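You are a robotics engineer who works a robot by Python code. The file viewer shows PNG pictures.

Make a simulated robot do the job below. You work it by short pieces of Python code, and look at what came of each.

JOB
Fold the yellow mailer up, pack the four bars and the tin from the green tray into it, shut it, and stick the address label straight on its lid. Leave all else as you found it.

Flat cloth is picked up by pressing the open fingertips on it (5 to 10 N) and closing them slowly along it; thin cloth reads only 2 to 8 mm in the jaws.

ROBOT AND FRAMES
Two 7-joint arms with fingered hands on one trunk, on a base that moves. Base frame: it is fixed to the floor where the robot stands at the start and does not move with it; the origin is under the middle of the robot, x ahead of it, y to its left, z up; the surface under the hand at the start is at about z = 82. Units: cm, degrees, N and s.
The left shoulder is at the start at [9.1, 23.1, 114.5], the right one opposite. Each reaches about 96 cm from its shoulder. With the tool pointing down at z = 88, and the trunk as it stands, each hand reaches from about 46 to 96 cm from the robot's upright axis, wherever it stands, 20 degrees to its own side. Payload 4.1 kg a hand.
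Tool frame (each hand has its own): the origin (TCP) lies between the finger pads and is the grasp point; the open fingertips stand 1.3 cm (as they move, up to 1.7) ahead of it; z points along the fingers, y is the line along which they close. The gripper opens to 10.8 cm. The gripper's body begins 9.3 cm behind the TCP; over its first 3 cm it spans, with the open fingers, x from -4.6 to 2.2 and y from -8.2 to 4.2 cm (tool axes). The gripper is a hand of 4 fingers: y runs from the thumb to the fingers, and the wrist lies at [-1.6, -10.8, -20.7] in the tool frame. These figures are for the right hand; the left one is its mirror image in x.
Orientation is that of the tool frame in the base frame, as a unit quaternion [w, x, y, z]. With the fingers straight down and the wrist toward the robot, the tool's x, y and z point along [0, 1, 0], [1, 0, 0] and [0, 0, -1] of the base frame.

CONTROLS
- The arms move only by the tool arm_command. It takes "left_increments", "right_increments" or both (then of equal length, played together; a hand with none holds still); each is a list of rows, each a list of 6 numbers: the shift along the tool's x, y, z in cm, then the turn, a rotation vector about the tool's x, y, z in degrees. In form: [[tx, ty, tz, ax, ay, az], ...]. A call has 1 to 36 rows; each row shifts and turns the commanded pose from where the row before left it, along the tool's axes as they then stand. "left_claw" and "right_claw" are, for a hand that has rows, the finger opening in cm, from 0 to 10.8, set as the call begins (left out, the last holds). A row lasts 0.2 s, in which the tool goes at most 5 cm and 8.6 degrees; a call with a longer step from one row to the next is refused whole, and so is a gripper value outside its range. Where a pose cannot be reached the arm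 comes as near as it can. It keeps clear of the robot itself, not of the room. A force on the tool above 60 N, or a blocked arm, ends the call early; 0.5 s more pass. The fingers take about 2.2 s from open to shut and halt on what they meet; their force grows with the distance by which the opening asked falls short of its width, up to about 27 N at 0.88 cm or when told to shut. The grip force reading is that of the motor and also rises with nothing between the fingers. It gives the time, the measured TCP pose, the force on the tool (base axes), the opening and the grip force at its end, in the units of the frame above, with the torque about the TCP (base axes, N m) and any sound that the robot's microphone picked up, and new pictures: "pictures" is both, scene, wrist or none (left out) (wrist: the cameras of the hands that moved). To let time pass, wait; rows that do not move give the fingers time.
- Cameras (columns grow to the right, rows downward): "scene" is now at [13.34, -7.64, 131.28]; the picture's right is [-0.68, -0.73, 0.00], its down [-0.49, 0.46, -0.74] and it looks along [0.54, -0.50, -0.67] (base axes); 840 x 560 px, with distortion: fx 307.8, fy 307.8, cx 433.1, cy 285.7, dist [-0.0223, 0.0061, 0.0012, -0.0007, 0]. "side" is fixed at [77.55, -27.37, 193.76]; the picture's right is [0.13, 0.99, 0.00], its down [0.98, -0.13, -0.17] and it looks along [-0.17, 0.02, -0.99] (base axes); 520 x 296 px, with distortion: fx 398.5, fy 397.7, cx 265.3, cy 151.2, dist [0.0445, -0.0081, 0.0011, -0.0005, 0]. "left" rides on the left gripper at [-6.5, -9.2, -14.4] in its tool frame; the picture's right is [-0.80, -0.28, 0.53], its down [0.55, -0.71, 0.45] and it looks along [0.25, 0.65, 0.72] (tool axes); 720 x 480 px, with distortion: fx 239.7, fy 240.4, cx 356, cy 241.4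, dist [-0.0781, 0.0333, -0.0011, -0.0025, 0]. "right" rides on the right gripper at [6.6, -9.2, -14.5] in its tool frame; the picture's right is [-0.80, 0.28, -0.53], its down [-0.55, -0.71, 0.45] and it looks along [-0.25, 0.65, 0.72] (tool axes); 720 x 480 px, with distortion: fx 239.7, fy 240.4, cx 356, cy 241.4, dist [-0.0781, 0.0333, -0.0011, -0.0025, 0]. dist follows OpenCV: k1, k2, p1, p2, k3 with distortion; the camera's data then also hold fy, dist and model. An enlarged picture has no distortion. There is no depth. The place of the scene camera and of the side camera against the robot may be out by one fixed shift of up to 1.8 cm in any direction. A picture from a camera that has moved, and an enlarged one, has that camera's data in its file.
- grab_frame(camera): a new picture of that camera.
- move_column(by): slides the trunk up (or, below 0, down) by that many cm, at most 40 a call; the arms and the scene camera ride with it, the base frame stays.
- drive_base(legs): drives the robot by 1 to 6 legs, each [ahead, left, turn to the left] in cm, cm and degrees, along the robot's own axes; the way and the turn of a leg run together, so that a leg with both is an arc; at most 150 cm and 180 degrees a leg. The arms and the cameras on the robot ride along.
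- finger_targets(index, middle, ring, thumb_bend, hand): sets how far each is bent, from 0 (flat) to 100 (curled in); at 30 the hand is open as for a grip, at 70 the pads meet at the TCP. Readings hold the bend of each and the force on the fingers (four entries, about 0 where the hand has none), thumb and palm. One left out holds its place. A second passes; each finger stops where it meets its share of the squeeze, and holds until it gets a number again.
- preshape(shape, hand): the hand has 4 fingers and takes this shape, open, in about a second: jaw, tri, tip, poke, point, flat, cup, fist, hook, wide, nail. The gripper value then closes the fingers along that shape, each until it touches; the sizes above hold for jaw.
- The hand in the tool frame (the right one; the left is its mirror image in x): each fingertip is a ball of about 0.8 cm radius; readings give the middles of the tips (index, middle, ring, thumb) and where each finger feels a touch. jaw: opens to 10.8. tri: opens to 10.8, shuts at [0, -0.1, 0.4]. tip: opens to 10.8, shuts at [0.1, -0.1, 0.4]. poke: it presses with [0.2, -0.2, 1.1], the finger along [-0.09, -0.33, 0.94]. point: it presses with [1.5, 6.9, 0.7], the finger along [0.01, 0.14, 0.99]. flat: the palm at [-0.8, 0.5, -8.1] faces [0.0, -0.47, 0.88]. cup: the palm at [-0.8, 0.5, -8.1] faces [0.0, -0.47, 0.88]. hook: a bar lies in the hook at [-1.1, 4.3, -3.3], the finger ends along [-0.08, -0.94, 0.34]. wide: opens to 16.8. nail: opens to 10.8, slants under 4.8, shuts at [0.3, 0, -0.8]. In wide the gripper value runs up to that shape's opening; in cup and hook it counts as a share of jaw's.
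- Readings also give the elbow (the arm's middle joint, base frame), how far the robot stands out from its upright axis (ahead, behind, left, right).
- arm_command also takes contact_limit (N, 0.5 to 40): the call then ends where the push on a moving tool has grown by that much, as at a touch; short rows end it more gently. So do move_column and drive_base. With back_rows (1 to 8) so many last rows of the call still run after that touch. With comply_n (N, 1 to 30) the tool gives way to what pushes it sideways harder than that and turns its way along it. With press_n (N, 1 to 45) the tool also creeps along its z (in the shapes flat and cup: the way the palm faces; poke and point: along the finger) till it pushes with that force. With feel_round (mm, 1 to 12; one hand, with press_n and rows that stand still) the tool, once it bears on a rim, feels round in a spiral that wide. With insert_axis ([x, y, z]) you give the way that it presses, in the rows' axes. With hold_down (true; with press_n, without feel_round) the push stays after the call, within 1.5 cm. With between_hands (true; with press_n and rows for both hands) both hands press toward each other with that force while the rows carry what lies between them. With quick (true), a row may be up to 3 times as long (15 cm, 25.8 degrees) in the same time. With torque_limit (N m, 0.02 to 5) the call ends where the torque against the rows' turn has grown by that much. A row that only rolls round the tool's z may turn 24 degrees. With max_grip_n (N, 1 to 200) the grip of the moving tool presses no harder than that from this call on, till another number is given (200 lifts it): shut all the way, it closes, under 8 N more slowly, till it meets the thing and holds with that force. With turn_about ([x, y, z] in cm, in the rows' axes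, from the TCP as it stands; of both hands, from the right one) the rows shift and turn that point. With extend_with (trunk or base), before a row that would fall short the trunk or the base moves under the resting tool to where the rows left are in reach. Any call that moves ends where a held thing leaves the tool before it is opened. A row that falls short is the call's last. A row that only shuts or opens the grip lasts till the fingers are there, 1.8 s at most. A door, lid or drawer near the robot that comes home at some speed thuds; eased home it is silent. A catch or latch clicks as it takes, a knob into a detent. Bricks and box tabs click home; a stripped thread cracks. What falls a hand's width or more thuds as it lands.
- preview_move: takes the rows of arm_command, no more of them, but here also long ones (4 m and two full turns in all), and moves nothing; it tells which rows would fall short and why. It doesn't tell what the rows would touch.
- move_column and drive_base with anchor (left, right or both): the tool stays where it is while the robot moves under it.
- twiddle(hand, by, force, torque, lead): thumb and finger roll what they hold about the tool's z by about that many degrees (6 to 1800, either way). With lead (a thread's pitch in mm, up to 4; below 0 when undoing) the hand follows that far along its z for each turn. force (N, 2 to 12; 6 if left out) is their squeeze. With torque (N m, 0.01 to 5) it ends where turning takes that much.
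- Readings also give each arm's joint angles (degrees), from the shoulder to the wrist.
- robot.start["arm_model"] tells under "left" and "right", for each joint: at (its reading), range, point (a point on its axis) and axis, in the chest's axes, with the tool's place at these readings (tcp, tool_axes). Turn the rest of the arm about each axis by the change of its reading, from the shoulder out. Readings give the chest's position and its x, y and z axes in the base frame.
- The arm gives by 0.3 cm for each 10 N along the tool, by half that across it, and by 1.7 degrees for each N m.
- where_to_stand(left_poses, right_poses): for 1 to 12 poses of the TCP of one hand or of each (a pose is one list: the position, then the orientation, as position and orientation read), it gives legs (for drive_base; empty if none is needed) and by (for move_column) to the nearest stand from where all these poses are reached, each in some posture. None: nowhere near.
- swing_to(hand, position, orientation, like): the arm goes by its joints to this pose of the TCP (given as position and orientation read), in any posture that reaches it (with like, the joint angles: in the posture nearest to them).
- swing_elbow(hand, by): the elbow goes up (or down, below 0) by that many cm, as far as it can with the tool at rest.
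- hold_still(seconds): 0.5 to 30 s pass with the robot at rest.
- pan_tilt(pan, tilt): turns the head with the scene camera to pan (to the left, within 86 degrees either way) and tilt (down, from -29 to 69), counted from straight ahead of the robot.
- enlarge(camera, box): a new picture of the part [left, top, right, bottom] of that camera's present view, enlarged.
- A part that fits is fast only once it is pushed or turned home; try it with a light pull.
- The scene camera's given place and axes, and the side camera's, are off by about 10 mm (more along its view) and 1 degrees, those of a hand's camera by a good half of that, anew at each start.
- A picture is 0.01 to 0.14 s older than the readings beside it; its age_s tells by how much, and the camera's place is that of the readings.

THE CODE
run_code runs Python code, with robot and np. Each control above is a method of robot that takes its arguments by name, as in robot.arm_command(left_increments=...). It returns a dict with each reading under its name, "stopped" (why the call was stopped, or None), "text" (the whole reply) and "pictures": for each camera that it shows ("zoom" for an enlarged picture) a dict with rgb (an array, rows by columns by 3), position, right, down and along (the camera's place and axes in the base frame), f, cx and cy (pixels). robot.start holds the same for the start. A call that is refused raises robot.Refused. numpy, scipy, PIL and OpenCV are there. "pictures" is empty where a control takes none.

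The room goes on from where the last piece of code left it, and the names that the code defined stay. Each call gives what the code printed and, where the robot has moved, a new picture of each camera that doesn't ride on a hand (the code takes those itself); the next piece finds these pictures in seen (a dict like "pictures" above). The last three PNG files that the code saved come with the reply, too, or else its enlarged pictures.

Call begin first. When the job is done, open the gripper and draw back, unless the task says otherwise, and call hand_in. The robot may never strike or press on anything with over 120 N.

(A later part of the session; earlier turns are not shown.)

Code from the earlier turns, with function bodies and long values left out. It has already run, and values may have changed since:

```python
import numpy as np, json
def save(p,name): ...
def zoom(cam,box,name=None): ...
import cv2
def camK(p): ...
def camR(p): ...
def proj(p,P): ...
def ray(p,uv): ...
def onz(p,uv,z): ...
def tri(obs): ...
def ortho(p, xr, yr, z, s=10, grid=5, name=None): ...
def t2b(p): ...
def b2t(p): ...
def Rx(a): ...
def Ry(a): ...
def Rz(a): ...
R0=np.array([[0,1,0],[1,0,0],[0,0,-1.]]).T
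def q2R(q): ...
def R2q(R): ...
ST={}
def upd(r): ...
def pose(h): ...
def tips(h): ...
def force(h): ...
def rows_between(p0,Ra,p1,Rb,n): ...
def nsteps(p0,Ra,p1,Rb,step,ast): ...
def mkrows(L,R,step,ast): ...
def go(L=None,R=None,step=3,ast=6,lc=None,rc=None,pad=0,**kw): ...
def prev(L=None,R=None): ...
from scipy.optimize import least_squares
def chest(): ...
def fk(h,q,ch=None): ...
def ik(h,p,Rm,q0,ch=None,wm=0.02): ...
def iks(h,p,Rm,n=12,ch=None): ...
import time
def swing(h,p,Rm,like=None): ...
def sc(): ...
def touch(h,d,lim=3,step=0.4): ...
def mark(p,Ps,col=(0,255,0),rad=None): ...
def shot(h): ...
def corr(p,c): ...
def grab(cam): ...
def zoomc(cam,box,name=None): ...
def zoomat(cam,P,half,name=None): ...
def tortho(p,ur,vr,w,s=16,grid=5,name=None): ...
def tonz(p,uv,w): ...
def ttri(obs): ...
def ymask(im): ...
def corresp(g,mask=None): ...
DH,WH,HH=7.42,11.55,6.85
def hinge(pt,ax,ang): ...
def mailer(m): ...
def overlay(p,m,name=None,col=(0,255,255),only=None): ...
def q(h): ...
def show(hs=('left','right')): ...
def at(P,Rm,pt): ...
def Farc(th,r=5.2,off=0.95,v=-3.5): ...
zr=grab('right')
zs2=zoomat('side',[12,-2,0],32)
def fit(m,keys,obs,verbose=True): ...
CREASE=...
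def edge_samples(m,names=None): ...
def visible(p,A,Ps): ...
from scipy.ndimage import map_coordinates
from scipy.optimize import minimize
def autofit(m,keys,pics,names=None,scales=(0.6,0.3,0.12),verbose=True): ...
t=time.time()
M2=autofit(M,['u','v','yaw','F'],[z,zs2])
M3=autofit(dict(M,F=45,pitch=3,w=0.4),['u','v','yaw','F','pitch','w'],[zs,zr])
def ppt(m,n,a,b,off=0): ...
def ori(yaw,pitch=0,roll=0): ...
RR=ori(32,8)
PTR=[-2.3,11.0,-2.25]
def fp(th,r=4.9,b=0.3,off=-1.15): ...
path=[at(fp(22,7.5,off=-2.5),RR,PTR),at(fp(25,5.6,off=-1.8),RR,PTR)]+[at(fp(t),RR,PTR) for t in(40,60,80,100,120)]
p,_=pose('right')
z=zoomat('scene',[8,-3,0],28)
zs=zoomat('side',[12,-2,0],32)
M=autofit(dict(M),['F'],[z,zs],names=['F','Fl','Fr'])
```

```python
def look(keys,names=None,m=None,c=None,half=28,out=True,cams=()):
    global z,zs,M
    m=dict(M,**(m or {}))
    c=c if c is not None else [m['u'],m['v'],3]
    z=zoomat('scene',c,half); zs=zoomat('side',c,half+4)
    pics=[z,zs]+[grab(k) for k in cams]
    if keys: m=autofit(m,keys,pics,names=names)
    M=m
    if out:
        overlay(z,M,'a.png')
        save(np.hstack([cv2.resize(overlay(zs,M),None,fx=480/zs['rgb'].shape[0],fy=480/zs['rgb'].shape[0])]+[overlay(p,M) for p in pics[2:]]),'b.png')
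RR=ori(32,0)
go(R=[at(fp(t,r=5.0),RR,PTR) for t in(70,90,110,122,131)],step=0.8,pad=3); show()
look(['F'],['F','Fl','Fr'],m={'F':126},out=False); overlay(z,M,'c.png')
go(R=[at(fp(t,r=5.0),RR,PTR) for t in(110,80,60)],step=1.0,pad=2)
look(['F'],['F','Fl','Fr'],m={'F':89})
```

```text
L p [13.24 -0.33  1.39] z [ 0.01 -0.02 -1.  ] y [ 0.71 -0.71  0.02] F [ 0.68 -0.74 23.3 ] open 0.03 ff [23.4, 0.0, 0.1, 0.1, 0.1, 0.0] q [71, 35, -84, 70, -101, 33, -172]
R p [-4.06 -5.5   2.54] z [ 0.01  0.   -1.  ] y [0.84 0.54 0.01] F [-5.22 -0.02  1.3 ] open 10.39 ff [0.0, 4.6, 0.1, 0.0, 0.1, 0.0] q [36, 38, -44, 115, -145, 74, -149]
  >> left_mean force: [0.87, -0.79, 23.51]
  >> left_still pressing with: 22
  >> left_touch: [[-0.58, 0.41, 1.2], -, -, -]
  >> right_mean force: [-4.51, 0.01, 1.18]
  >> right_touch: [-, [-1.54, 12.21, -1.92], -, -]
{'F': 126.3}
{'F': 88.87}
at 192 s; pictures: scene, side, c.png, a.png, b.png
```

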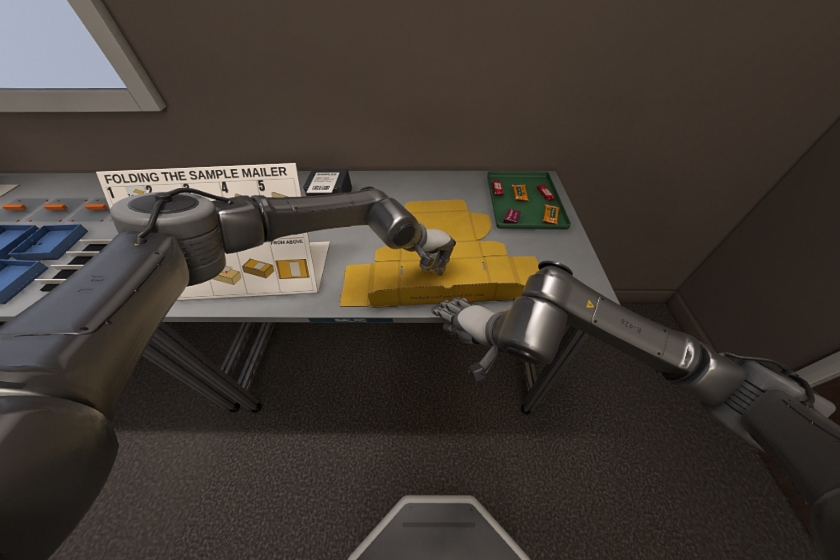

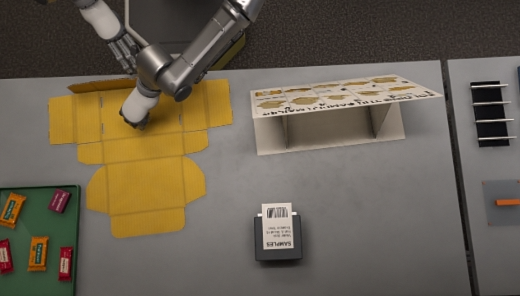

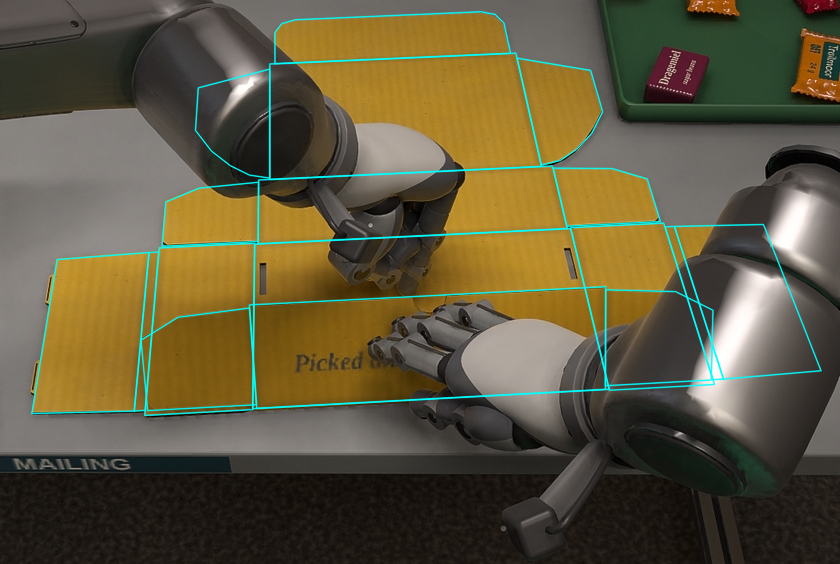

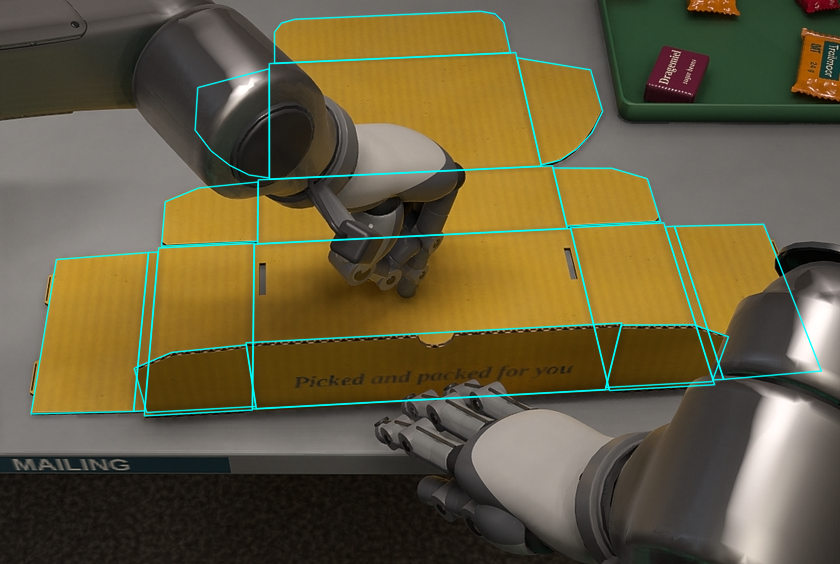

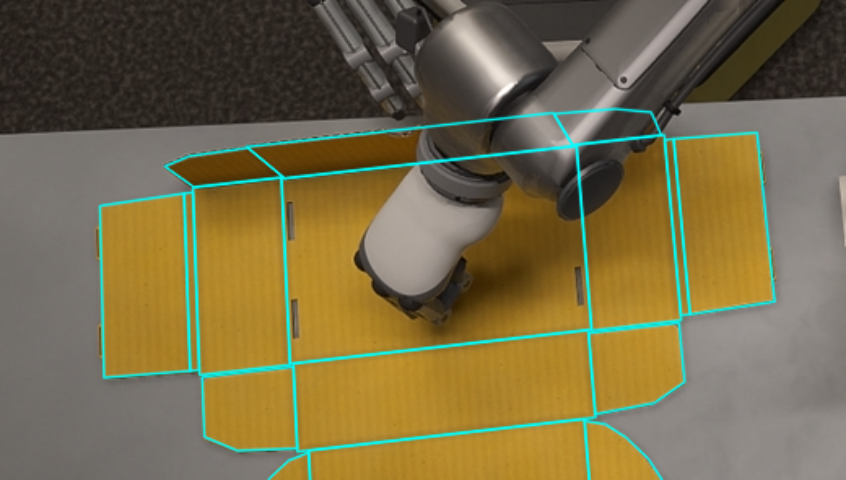

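```python
pl,_=pose('left'); pr,_=pose('right')
go(L=(pl+[0,0,12],None),R=(pr+[-1,-8,10],None)); 
go(L=([8,12,28],ori(-20)),R=([0,-28,28],ori(20))); show()
def tab(h,poses,q0s=([80,50,-80,114,-120,66,-100],[60,45,-80,115,40,-70,60])):
    for p,Rm in poses:
        for q0 in q0s:
            qq,e=ik(h,np.array(p,float),Rm,np.array(q0,float)); pts=fk(h,qq)[2]
            print(h,np.array(p),qq.round(0),round(e,2),'elbow',pts[3].round(0),'j6',pts[5].round(0))
PTR=[-1.15,11.5,-2.0]
tab('left',[([-4.5,0,4],ori(0)),([5,0,1.5],ori(-45)),([3,20,1.5],ori(-20)),([3,14,5],ori(-90))])
tab('right',[at([26,-10,1.5],ori(90,5),PTR),at([12,-10,15],ori(105,0),PTR),at([2,-10,12],ori(95,0),PTR),([3,-14,5],ori(90))])
```

```text
L p [ 8.06 12.02 27.86] z [ 0. -0. -1.] y [ 0.94 -0.34  0.  ] F [-0.14  0.39  0.1 ] open 0.03 ff [0.1, 0.1, 0.0, 0.0, 0.0, 0.0] q [91, 63, -78, 102, -103, 59, -135]
R p [ -0.16 -28.    27.93] z [-0. -0. -1.] y [ 0.94  0.35 -0.  ] F [-1.05  0.5   0.5 ] open 10.39 ff [0.0, 0.0, 0.0, 0.0, 0.1, 0.1] q [42, 71, -18, 115, -106, 81, -155]
left [-4.5  0.   4. ] [  93.   27. -106.  111. -135.   71.  -61.] 0.0 elbow [-8. 26. 46.] j6 [-15.   2.  25.]
left [-4.5  0.   4. ] [ 62.  33. -92. 124.  22. -92. 110.] 0.0 elbow [-13.  35.  28.] j6 [-15.   2.  25.]
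left [5.  0.  1.5] [  86.   37. -106.   89. -119.   25. -132.] 0.0 elbow [-9. 33. 43.] j6 [-2.  9. 22.]
left [5.  0.  1.5] [ 50.  35. -70. 106.  36. -57.  39.] 0.0 elbow [-18.  39.  23.] j6 [-2.  9. 22.]
left [ 3.  20.   1.5] [  65.   63.  -85.  105. -135.   42. -122.] 0.0 elbow [-20.  51.  39.] j6 [-7. 25. 22.]
left [ 3.  20.   1.5] [ 37.  57. -64. 118.  26. -58.  57.] 0.0 elbow [-27.  52.  26.] j6 [-7. 25. 22.]
left [ 3 14  5] [ 107.   35. -144.   87. -151.  -32. -119.] 0.0 elbow [-10.  30.  55.] j6 [ 5. 25. 26.]
left [ 3 14  5] [ 52.  53. -60. 105.  93. -57. -38.] 0.0 elbow [-20.  48.  30.] j6 [ 5. 25. 26.]
right [ 24.85 -21.28  -1.49] [  76.   18. -136.    7. -164.  -68. -106.] 3.48 elbow [-10. -26.  32.] j6 [ 21. -33.  19.]
right [ 24.85 -21.28  -1.49] [ 66.  21. -34.  21.  91. -72. -93.] 2.81 elbow [-10. -29.  31.] j6 [ 22. -33.  19.]
right [ 13.87 -21.41  13.  ] [ 104.   33. -145.   55. -164.  -67. -115.] 0.0 elbow [ -9. -30.  53.] j6 [ 18. -31.  34.]
right [ 13.87 -21.41  13.  ] [ 66.  47. -56.  72. 113. -81. -72.] 0.0 elbow [-14. -44.  36.] j6 [ 18. -31.  34.]
right [  1.86 -21.56  10.  ] [ 112.   44. -147.   91. -159.  -39. -120.] 0.0 elbow [-13. -35.  59.] j6 [  4. -32.  31.]
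right [  1.86 -21.56  10.  ] [ 51.  61. -52. 108. 103. -65. -48.] 0.0 elbow [-23. -53.  34.] j6 [  4. -32.  31.]
right [  3 -14   5] [ 107.   34. -143.   87. -151.  -31. -119.] 0.0 elbow [-10. -30.  55.] j6 [  5. -25.  26.]
right [  3 -14   5] [ 52.  53. -61. 106.  92. -56. -37.] 0.0 elbow [-20. -49.  31.] j6 [  5. -25.  26.]
at 197 s; pictures: scene, side
```

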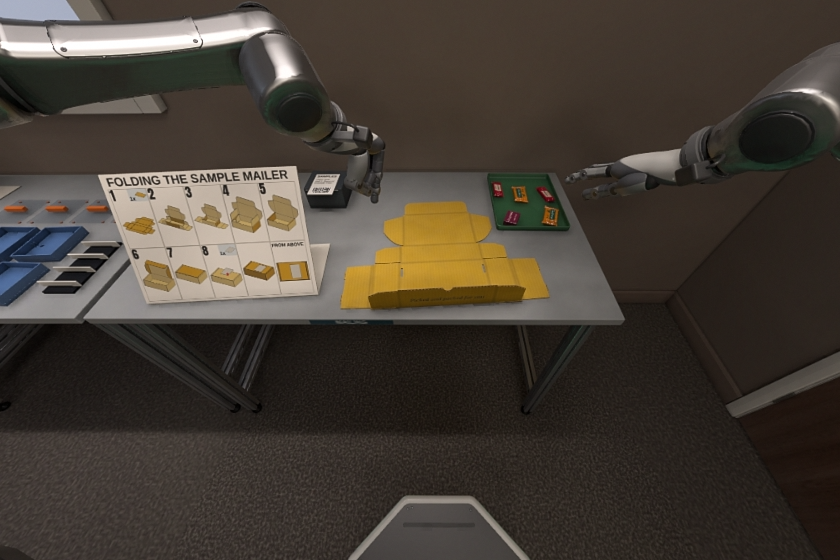

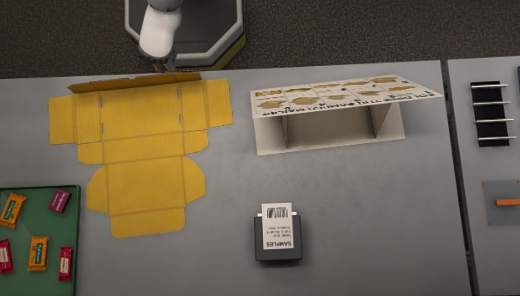

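```python
go(L=([-6,18,34],ori(-30)),R=([-6,-32,32],ori(30)))
swing('right',[-6,-30,32],ori(45),like=[65,70,-60,120,60,-65,20]); show('right'); q('right')
swing('left',[-6,18,34],ori(-45),like=[70,60,-65,118,55,-65,30]); show('left'); q('left')
r=upd(robot.drive_base(legs=[[7,0,0]])); print(r['stopped'],chest()[0])
upd(robot.preshape(shape='jaw',hand='left'))
look(['u','v','yaw','F'],half=32)
```

```text
R p [ -5.99 -30.05  31.97] z [-0. -0. -1.] y [ 0.71  0.71 -0.  ] F [ 1.  -0.   0.1] open 10.39 ff [0.1, 0.0, 0.1, 0.1, 0.0, 0.0] q [54, 99, -39, 138, 99, -53, 14]
right q [53.5, 99.3, -39.3, 138.2, 99.2, -52.6, 13.7] elbow [-39.55 -60.89  51.6 ]
L p [-5.96 18.13 34.15] z [ 0.  0. -1.] y [ 0.71 -0.71  0.  ] F [-0.05  0.5  -0.4 ] open 0.03 ff [0.1, 0.1, 0.1, 0.0, 0.0, 0.1] q [62, 80, -39, 142, 86, -68, 36]
left q [62.2, 79.6, -38.6, 142.5, 86.2, -68.0, 36.0] elbow [-28.15  56.62  46.75]
None [-47.98  -0.73  42.11]
{'u': 11.74, 'v': -1.61, 'yaw': 3.9, 'F': 88.6}
at 211 s; pictures: scene, side, a.png, b.png
```

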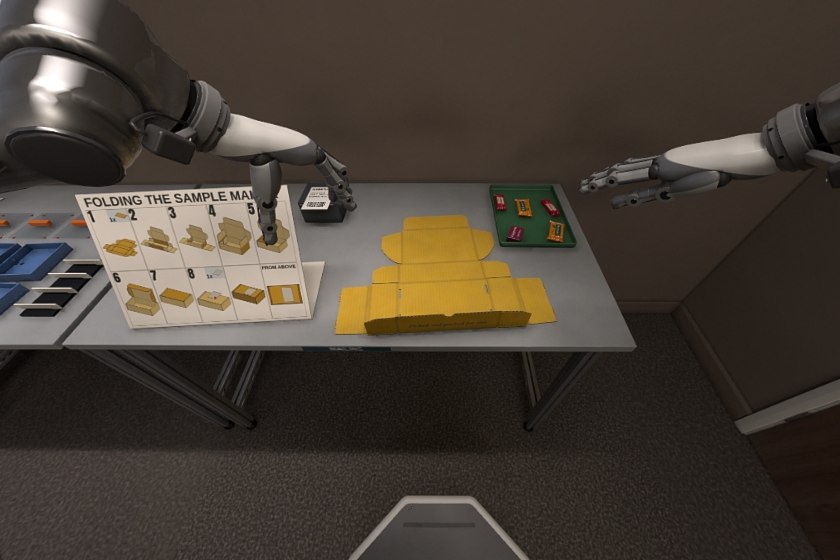

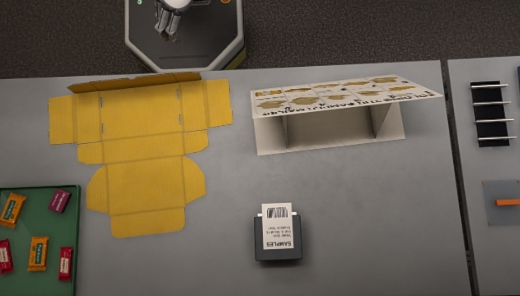

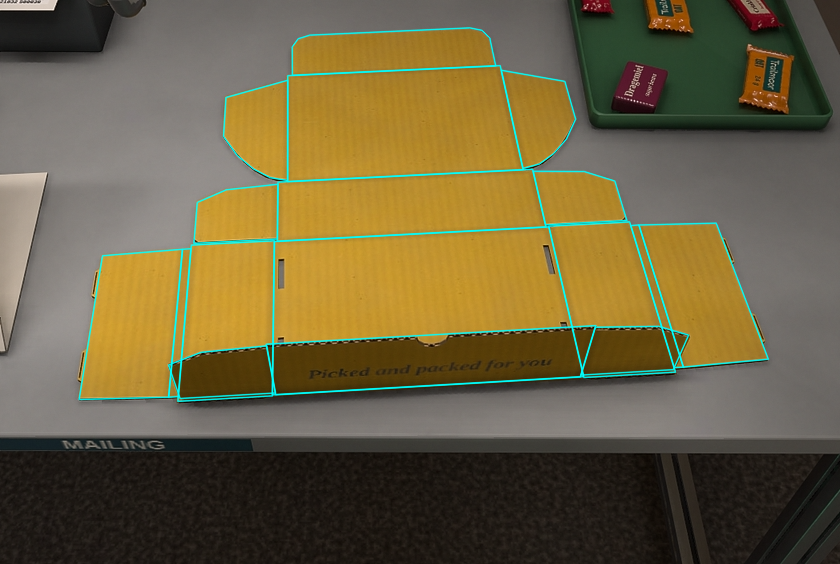

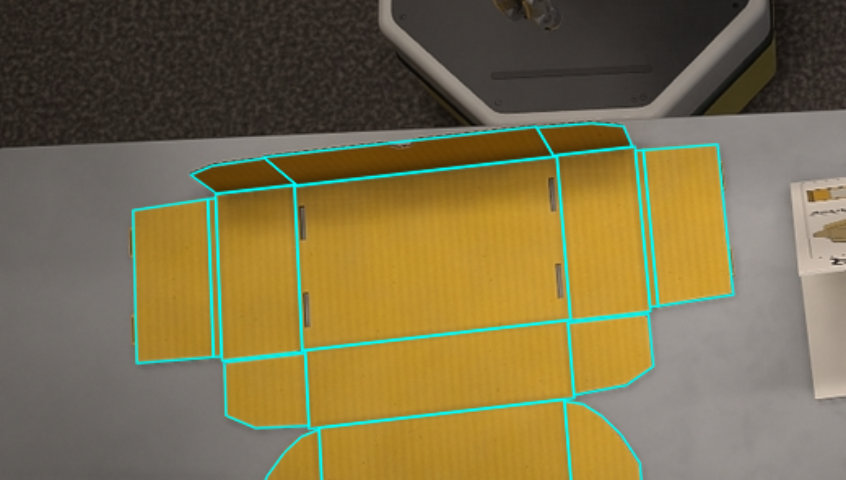

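```python
P=ppt(M,'F',-DH-4.3,2.5,-0.12); RL=ori(M['yaw']); print(P)
print(prev(L=[(P+[0,3,15],ori(-10)),(P+[0,0,6],RL),(P,RL),(P+[-8.8,-1.4,0],ori(0)),(P+[-10,-1.4,-1.5],ori(0,15))]))
go(L=[(P+[0,3,15],ori(-10)),(P+[0,0,6],RL)],lc=5); show('left'); q('left')
go(L=(P,RL),step=1,contact_limit=5); show('left')
go(L=(None,None),lc=0,max_grip_n=14,pad=4); show('left'); print(tips('left'))
look([],half=28)
```

```text
[3.94 0.36 4.5 ]
every row is in reach
left fingertips at the last pose, as now bent (base frame): [[29.8, -56.6, 86.3], [29.8, -54.8, 86.3], [29.5, -53.1, 86.4], [18.3, -54.0, 83.3]]
L p [ 4.02  0.26 10.61] z [ 0. -0. -1.] y [1.   0.07 0.  ] F [ 0.38  0.24 -0.3 ] open 4.93 ff [0.1, 0.0, 0.1, 0.1, 0.0, 0.0] q [50, 27, -70, 126, 20, -109, 92]
left q [50.1, 27.2, -69.5, 126.2, 19.6, -108.7, 92.4] elbow [-9.84 33.7  21.33]
L p [3.98 0.39 4.43] z [ 0. -0. -1.] y [1.   0.07 0.  ] F [0.36 0.44 0.1 ] open 4.93 ff [0.1, 0.0, 0.0, 0.1, 0.1, 0.0] q [46, 28, -75, 121, 13, -101, 93]
L p [3.98 0.38 4.45] z [ 0. -0. -1.] y [1.   0.07 0.  ] F [-0.64 -0.67 -0.4 ] open 0.0 ff [8.7, 1.0, 4.5, 0.0, 14.2, 0.1] q [46, 28, -75, 121, 13, -101, 93]
  >> left_mean force: [0.02, 0.03, 0.09]
  >> left_touch: [[-0.92, -0.2, 0.47], [1.01, -0.17, 0.36], [2.72, -0.18, 0.2], [-0.16, -0.48, 0.26]]
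  >> right_mean force: [0.02, -0.07, -0.09]
[[ 4.34 -0.51  3.94]
 [ 4.37  1.4   4.23]
 [ 4.03  3.12  4.29]
 [ 2.85  0.19  4.09]]
at 220 s; pictures: scene, side, a.png, b.png
```

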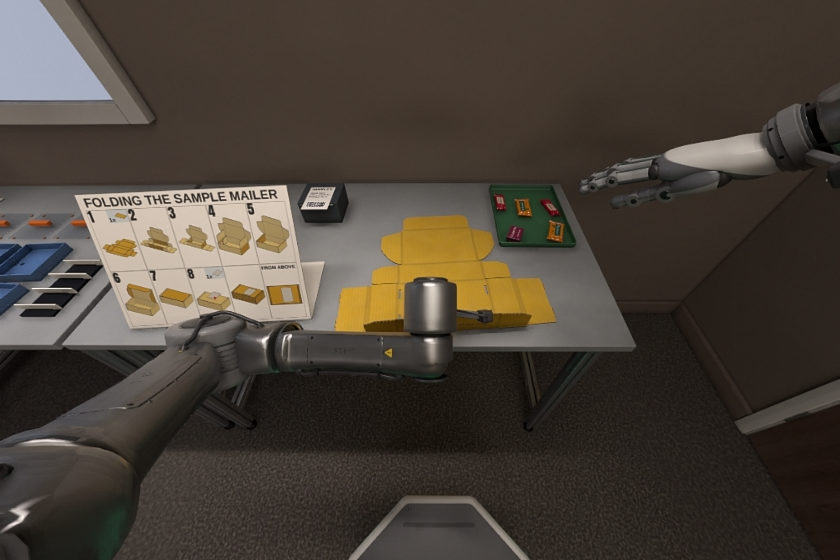

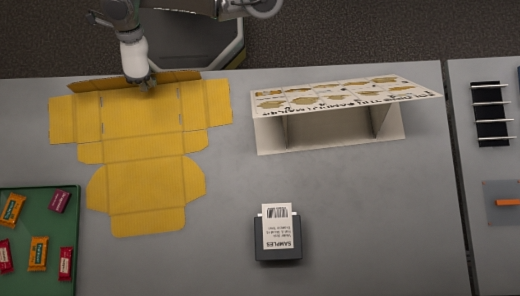

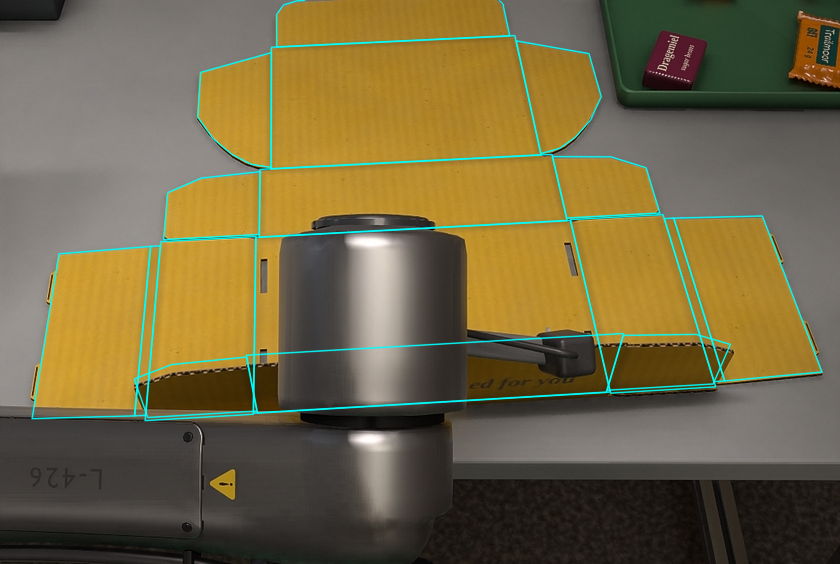

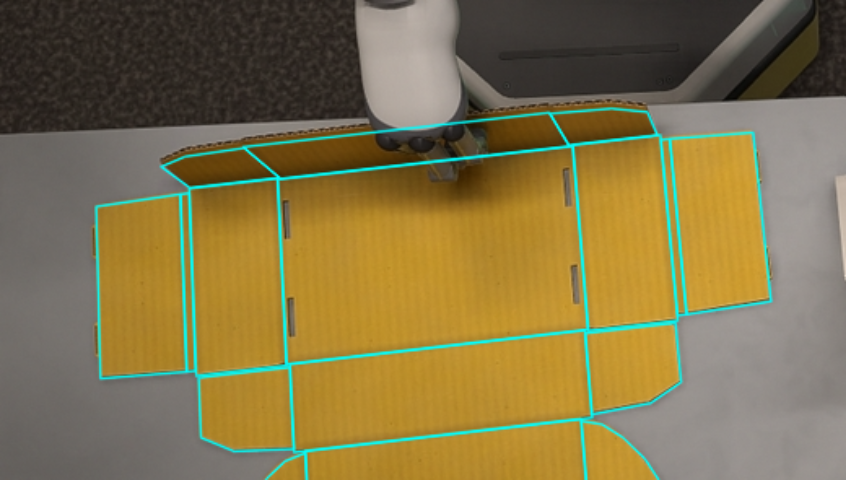

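```python
p,Rm=pose('left')
go(L=[(p+[-8.4,-0.5,0.1],None),(p+[-8.7,-1.0,0.1],ori(0))],step=0.7,ast=0.7,pad=2); show('left')
look(['u','v','yaw','F'],m=dict(u=3.1,v=-3.1,yaw=0,F=85),c=[12,-3,0],half=32)
```

```text
L p [-4.91 -0.82  4.77] z [-0. -0. -1.] y [ 1.    0.01 -0.  ] F [ 0.6   1.06 -0.2 ] open 0.0 ff [12.4, 0.5, 2.0, 0.0, 14.6, 0.0] q [43, 25, -82, 131, 8, -110, 97]
  >> left_mean force: [0.24, 0.32, -0.21]
  >> left_touch: [[-0.82, -0.01, 0.49], [0.92, -0.36, 0.29], [2.74, -0.45, -0.02], [-0.02, -0.5, 0.24]]
  >> right_mean force: [-0.1, 0.18, -0.05]
{'u': 2.96, 'v': -2.28, 'yaw': 7.01, 'F': 85.97}
at 225 s; pictures: scene, side, a.png, b.png
```

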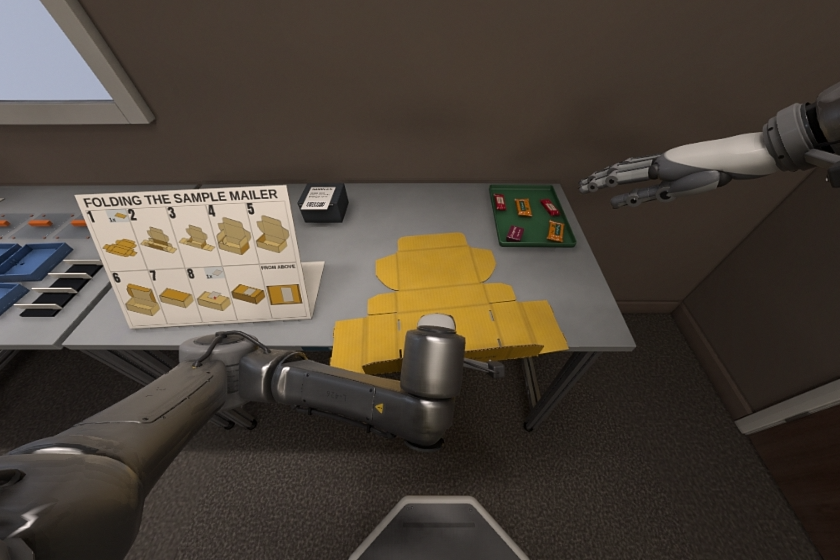

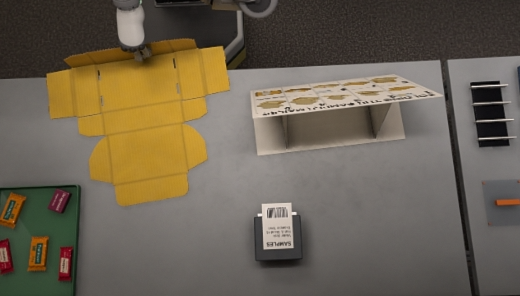

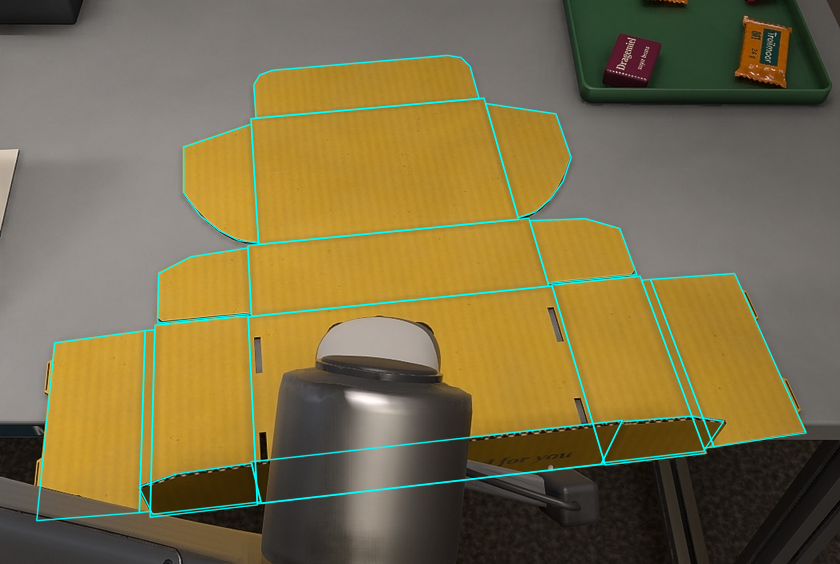

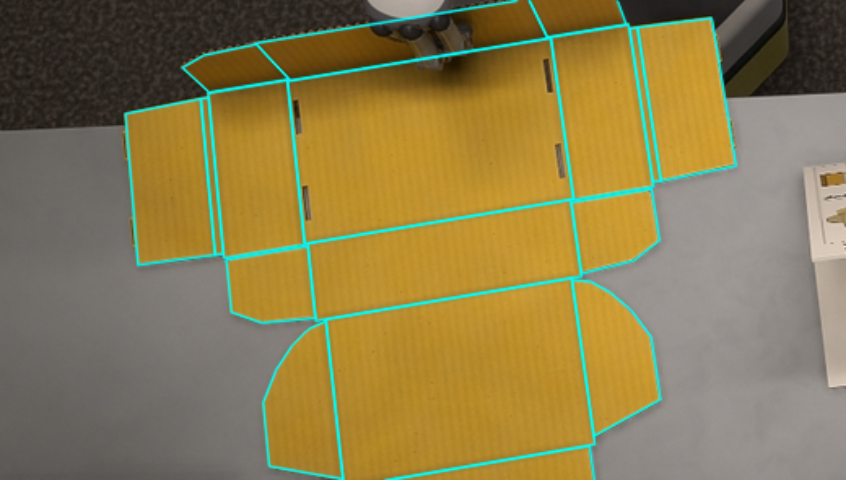

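```python
p,Rm=pose('left')
go(L=(p+[0,1.7,-0.1],ori(-7)),step=0.4,ast=1.5,pad=2); show('left')
look(['u','v','yaw','F'],m=dict(v=-1.5,yaw=1.5),c=[12,-3,0],half=32)
upd(robot.preshape(shape='flat',hand='right'))
PTR=[-1.15,11.5,-2.0]
print(prev(R=[at([12,-25,15],ori(70),PTR),at([24,-21,4],ori(85,8),PTR),at([24,-11,1.5],ori(85,8),PTR)]))
```

```text
L p [-4.87  1.02  4.57] z [-0.  0. -1.] y [ 0.99 -0.12 -0.  ] F [-0.48  0.76  0.2 ] open 0.0 ff [12.2, 0.6, 1.8, 0.0, 14.7, 0.0] q [43, 31, -82, 134, 8, -103, 92]
  >> left_mean force: [0.07, -0.21, -0.28]
  >> left_touch: [[-0.91, 0.03, 0.43], [0.89, -0.27, 0.4], [2.69, -0.53, -0.06], [-0.02, -0.57, 0.28]]
  >> right_mean force: [0.26, -0.16, -0.05]
{'u': 2.68, 'v': -1.56, 'yaw': -0.8, 'F': 85.52}
every row is in reach
right fingertips at the last pose, as now bent (base frame): [[50.1, -68.6, 84.2], [52.8, -68.0, 83.7], [54.9, -69.3, 84.1], [49.1, -73.5, 83.8]]
at 227 s; pictures: scene, side, a.png, b.png
```

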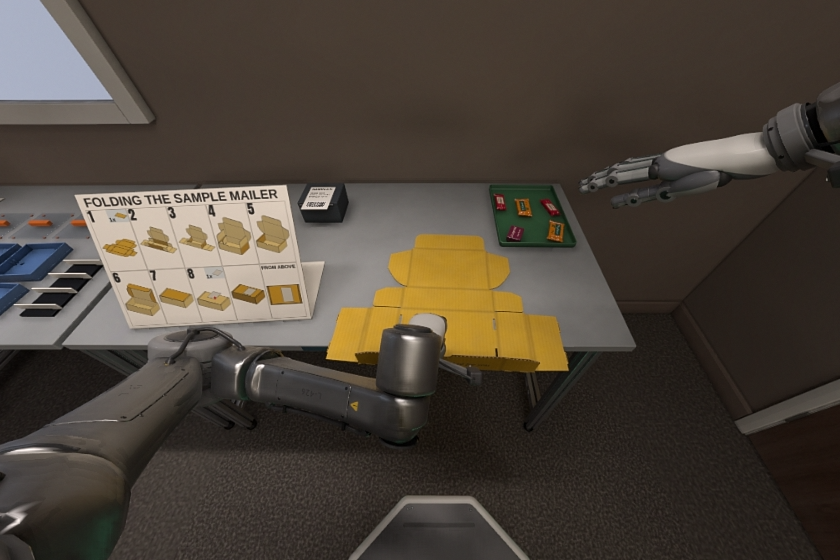

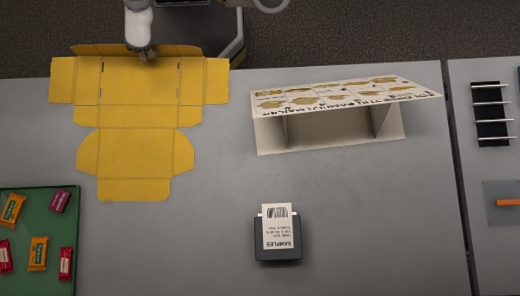

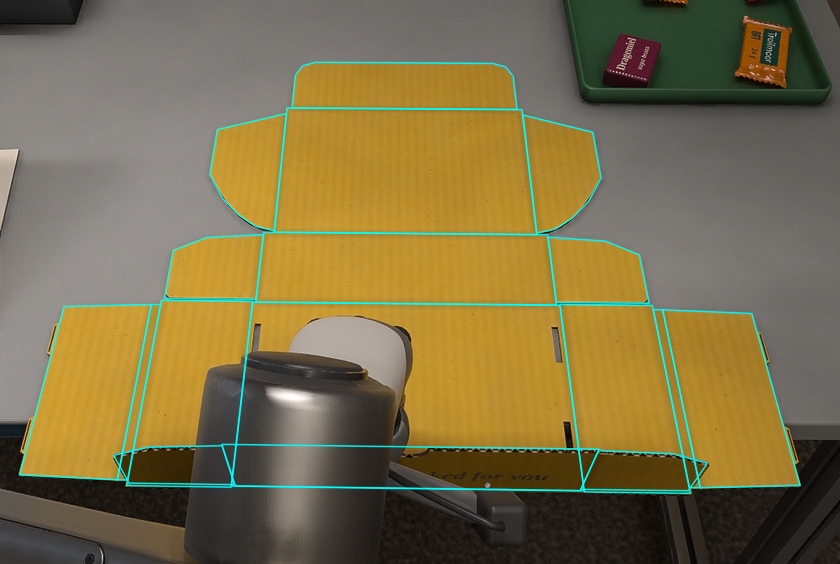

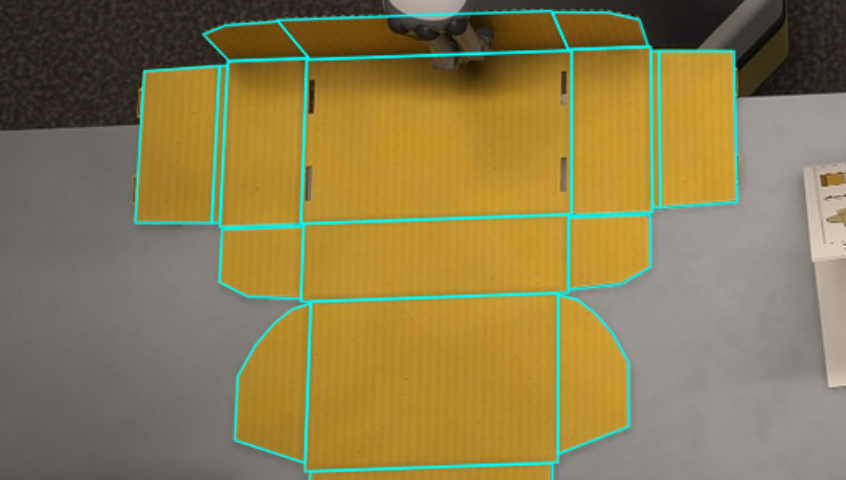

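```python
PL0,RL0=pose('left')
go(R=[at([12,-27,18],ori(65),PTR),at([23,-23,7],ori(85,8),PTR)]); show('right'); q('right')
path=[(Ry(-a)@PL0,Ry(-a*0.6)@RL0) for a in(6,12,18)]
print(prev(L=path))
go(L=path,step=0.3,ast=1.5,pad=2); show('left')
Mflat=dict(M)
look(['u','v','yaw','pitch','w','B','L'],m=dict(pitch=-15,w=0.7,B=-5,L=-2),c=[12,-3,3],half=32,cams=('right',))
```

```text
R p [ 20.93 -33.73   3.44] z [ 0.01  0.14 -0.99] y [0.09 0.99 0.14] F [ 0.13 -0.29 -0.8 ] open 10.39 ff [0.1, 0.0, 0.0, 0.0, 0.1, 0.0] q [52, 52, -47, 62, 115, -72, -78]
  >> left_touch: [[-0.9, -0.09, 0.53], [0.9, -0.2, 0.22], [2.77, -0.26, 0.09], [0.08, -0.53, 0.3]]
right q [51.7, 51.7, -47.2, 62.5, 115.0, -72.4, -78.3] elbow [-12.47 -48.92  30.7 ]
every row is in reach
left fingertips at the last pose, as now bent (base frame): [[24.4, -54.1, 84.4], [24.8, -52.2, 84.8], [24.9, -50.5, 85.0], [23.2, -53.0, 84.4]]
L p [-5.98  0.93  3.02] z [ 0.19  0.   -0.98] y [ 0.98 -0.11  0.19] F [-0.96  0.51  1.7 ] open 0.0 ff [13.3, 1.2, 1.7, 0.0, 16.0, 0.0] q [40, 30, -92, 132, -11, -104, 94]
  >> left_mean force: [-0.25, 0.12, 2.06]
  >> left_touch: [[-0.93, -0.25, 0.53], [0.95, -0.23, 0.31], [2.71, -0.42, 0.07], [0.04, -0.64, 0.26]]
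  >> right_mean force: [0.03, 0.04, -0.03]
{'u': 1.9, 'v': -2.32, 'yaw': -5.67, 'pitch': -14.44, 'w': 0.0, 'B': 2.95, 'L': -3.29}
at 234 s; pictures: scene, side, a.png, b.png
```

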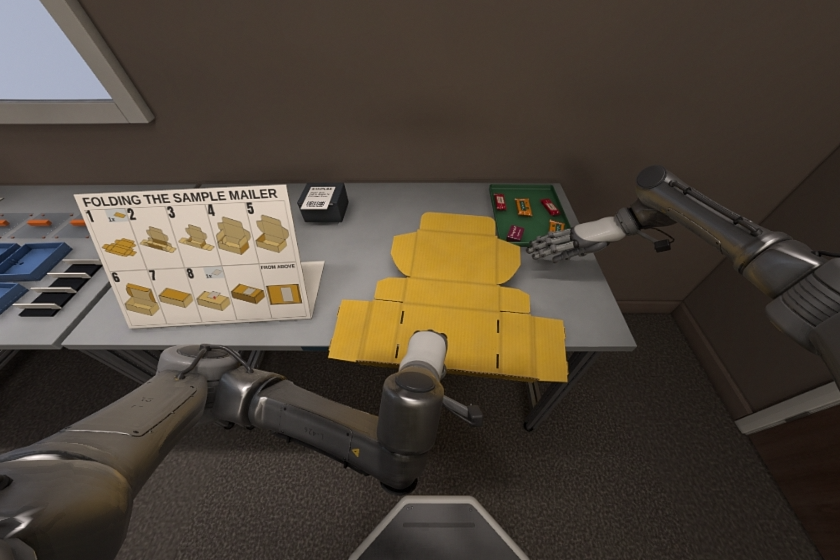

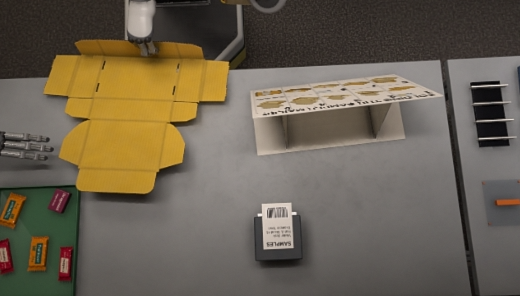

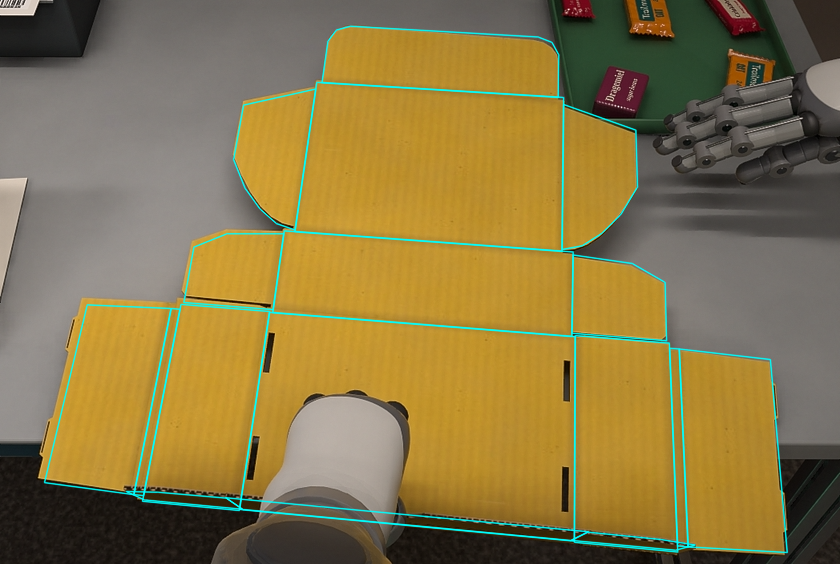

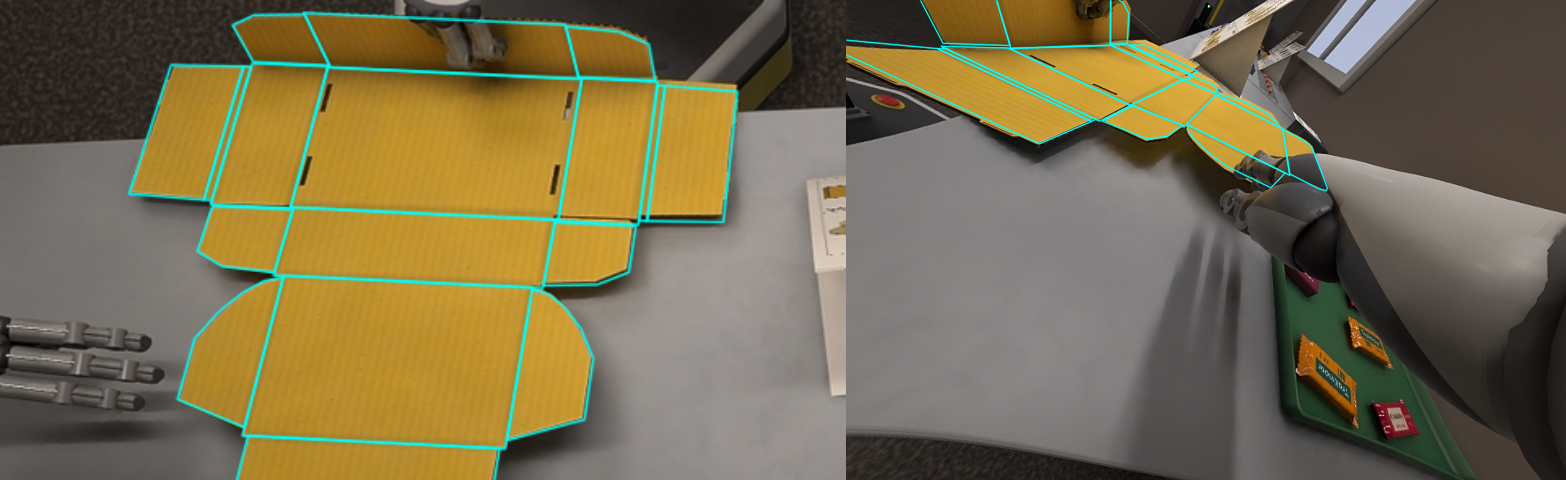

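```python
p,Rm=pose('left'); go(L=(p,Rz(5)@Rm),ast=1.5)
RR=ori(88,11)
go(R=[at([23.5,-24,2.0],RR,PTR)],step=1.5,contact_limit=5); show('right')
go(R=[at([23.5,-11.5,1.8],RR,PTR)],step=1.0,contact_limit=4); show('right'); print(tips('right'))
path=[(Ry(-a)@PL0,Ry(-a*0.6)@Rz(5)@RL0) for a in(14,10)]
go(L=path,step=0.3,ast=1.5,pad=2); show()
look(['u','v','yaw','pitch','w','B','L','roll'],m=dict(u=2.4,v=-1.6,yaw=-1,pitch=-9,w=0.3,B=0,L=0),c=[12,-3,3],half=32,cams=('right',))
```

```text
R p [ 22.06 -34.83  -2.1 ] z [ 0.    0.19 -0.98] y [0.03 0.98 0.19] F [ 0.49  0.15 -0.5 ] open 10.39 ff [0.0, 0.0, 0.1, 0.0, 0.1, 0.0] q [56, 38, -43, 31, 113, -83, -99]
  >> left_touch: [[-0.82, -0.26, 0.47], [0.97, -0.22, 0.28], [2.71, -0.16, 0.11], [-0.08, -0.59, 0.35]]
R p [ 21.8  -22.5   -2.27] z [ 0.01  0.19 -0.98] y [0.03 0.98 0.19] F [-0.09 -1.11 -0.9 ] open 0.01 ff [0.7, 0.2, 0.0, 0.1, 0.0, 0.1] q [52, 40, -51, 58, 114, -66, -80]
  >> left_touch: [[-1.03, -0.17, 0.53], [0.9, -0.29, 0.23], [2.77, -0.31, 0.15], [-0.05, -0.53, 0.2]]
  >> right_touch: [[1.34, 6.14, -7.61], -, -, -]
[[ 20.78 -12.62   2.48]
 [ 23.35 -12.22   1.09]
 [ 25.64 -12.82   2.37]
 [ 20.52 -17.75   1.8 ]]
L p [-5.6   1.08  3.59] z [ 0.1  -0.   -0.99] y [ 0.99 -0.03  0.1 ] F [-0.6  -0.06  0.4 ] open 0.0 ff [9.5, 3.1, 1.9, 0.0, 14.6, 0.1] q [40, 28, -87, 132, -4, -107, 95]
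R p [ 21.79 -22.5   -2.28] z [ 0.01  0.19 -0.98] y [0.03 0.98 0.19] F [ 0.55  0.56 -0.1 ] open 10.36 ff [0.5, 0.0, 0.0, 0.1, 0.0, 0.1] q [52, 40, -51, 58, 114, -66, -80]
  >> left_mean force: [-0.46, 0.19, -0.33]
  >> left_touch: [[-0.87, -0.11, 0.56], [0.93, -0.14, 0.23], [2.7, -0.29, 0.1], [-0.16, -0.39, 0.28]]
  >> right_mean force: [0.17, 0.13, -0.63]
  >> right_touch: [[1.35, 7.25, -6.85], -, -, -]
{'u': 2.43, 'v': -1.55, 'yaw': 0.77, 'pitch': -16.84, 'w': 0.66, 'B': -4.89, 'L': 0.4, 'roll': -1.73}
at 246 s; pictures: scene, side, a.png, b.png
```

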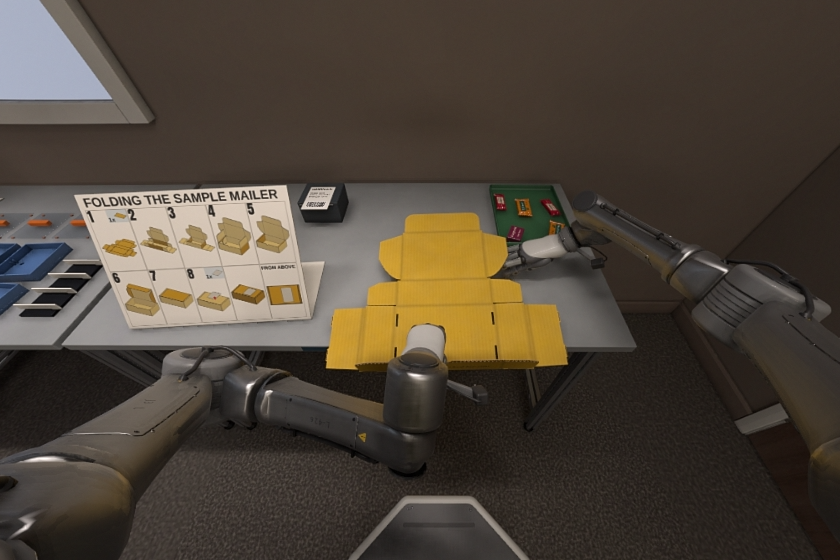

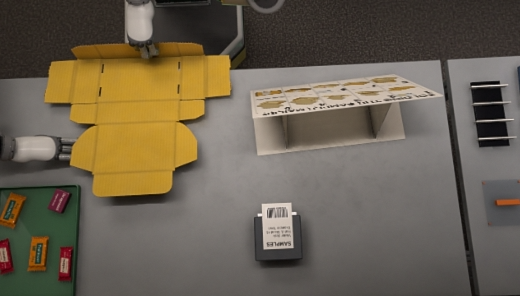

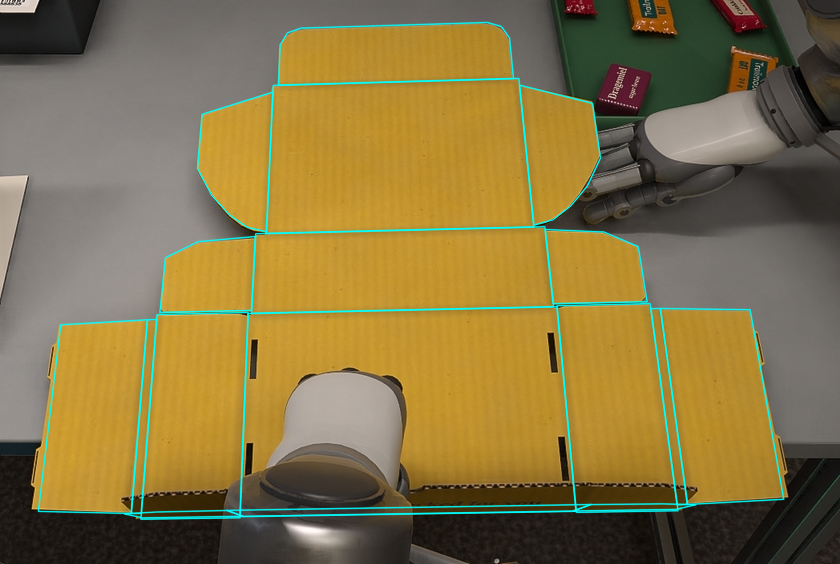

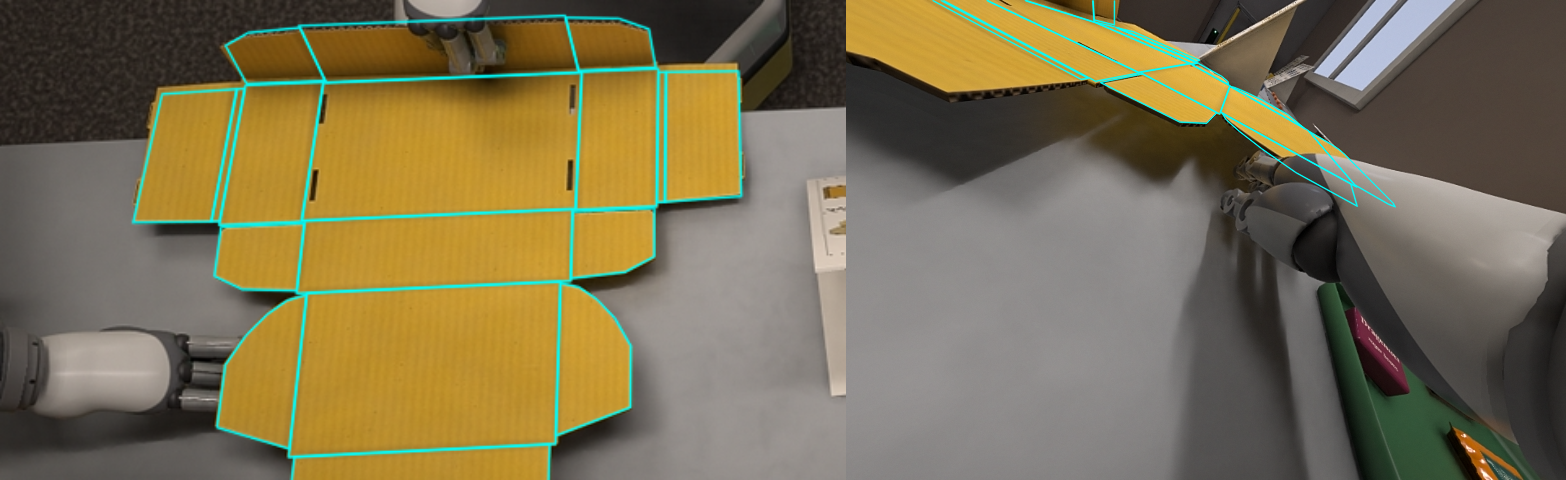

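```python
go(L=(None,None),lc=4,pad=5,max_grip_n=200)
p,Rm=pose('left'); go(L=(p+[0,0,8],None),step=1.5)
go(L=([0,2,15],ori(-40)))
upd(robot.preshape(shape='poke',hand='left'))
look(['u','v','yaw','pitch','w','B','L','roll'],c=[12,-3,3],half=32,cams=('right',)); q('left')
```

```text
{'u': 1.46, 'v': -0.17, 'yaw': 7.05, 'pitch': -9.37, 'w': 0.29, 'B': -2.6, 'L': 1.28, 'roll': -0.73}
left q [66.3, 50.1, -81.3, 139.6, 34.6, -70.6, 71.0] elbow [-8.59 44.35 36.  ]
at 255 s; pictures: scene, side, a.png, b.png
```

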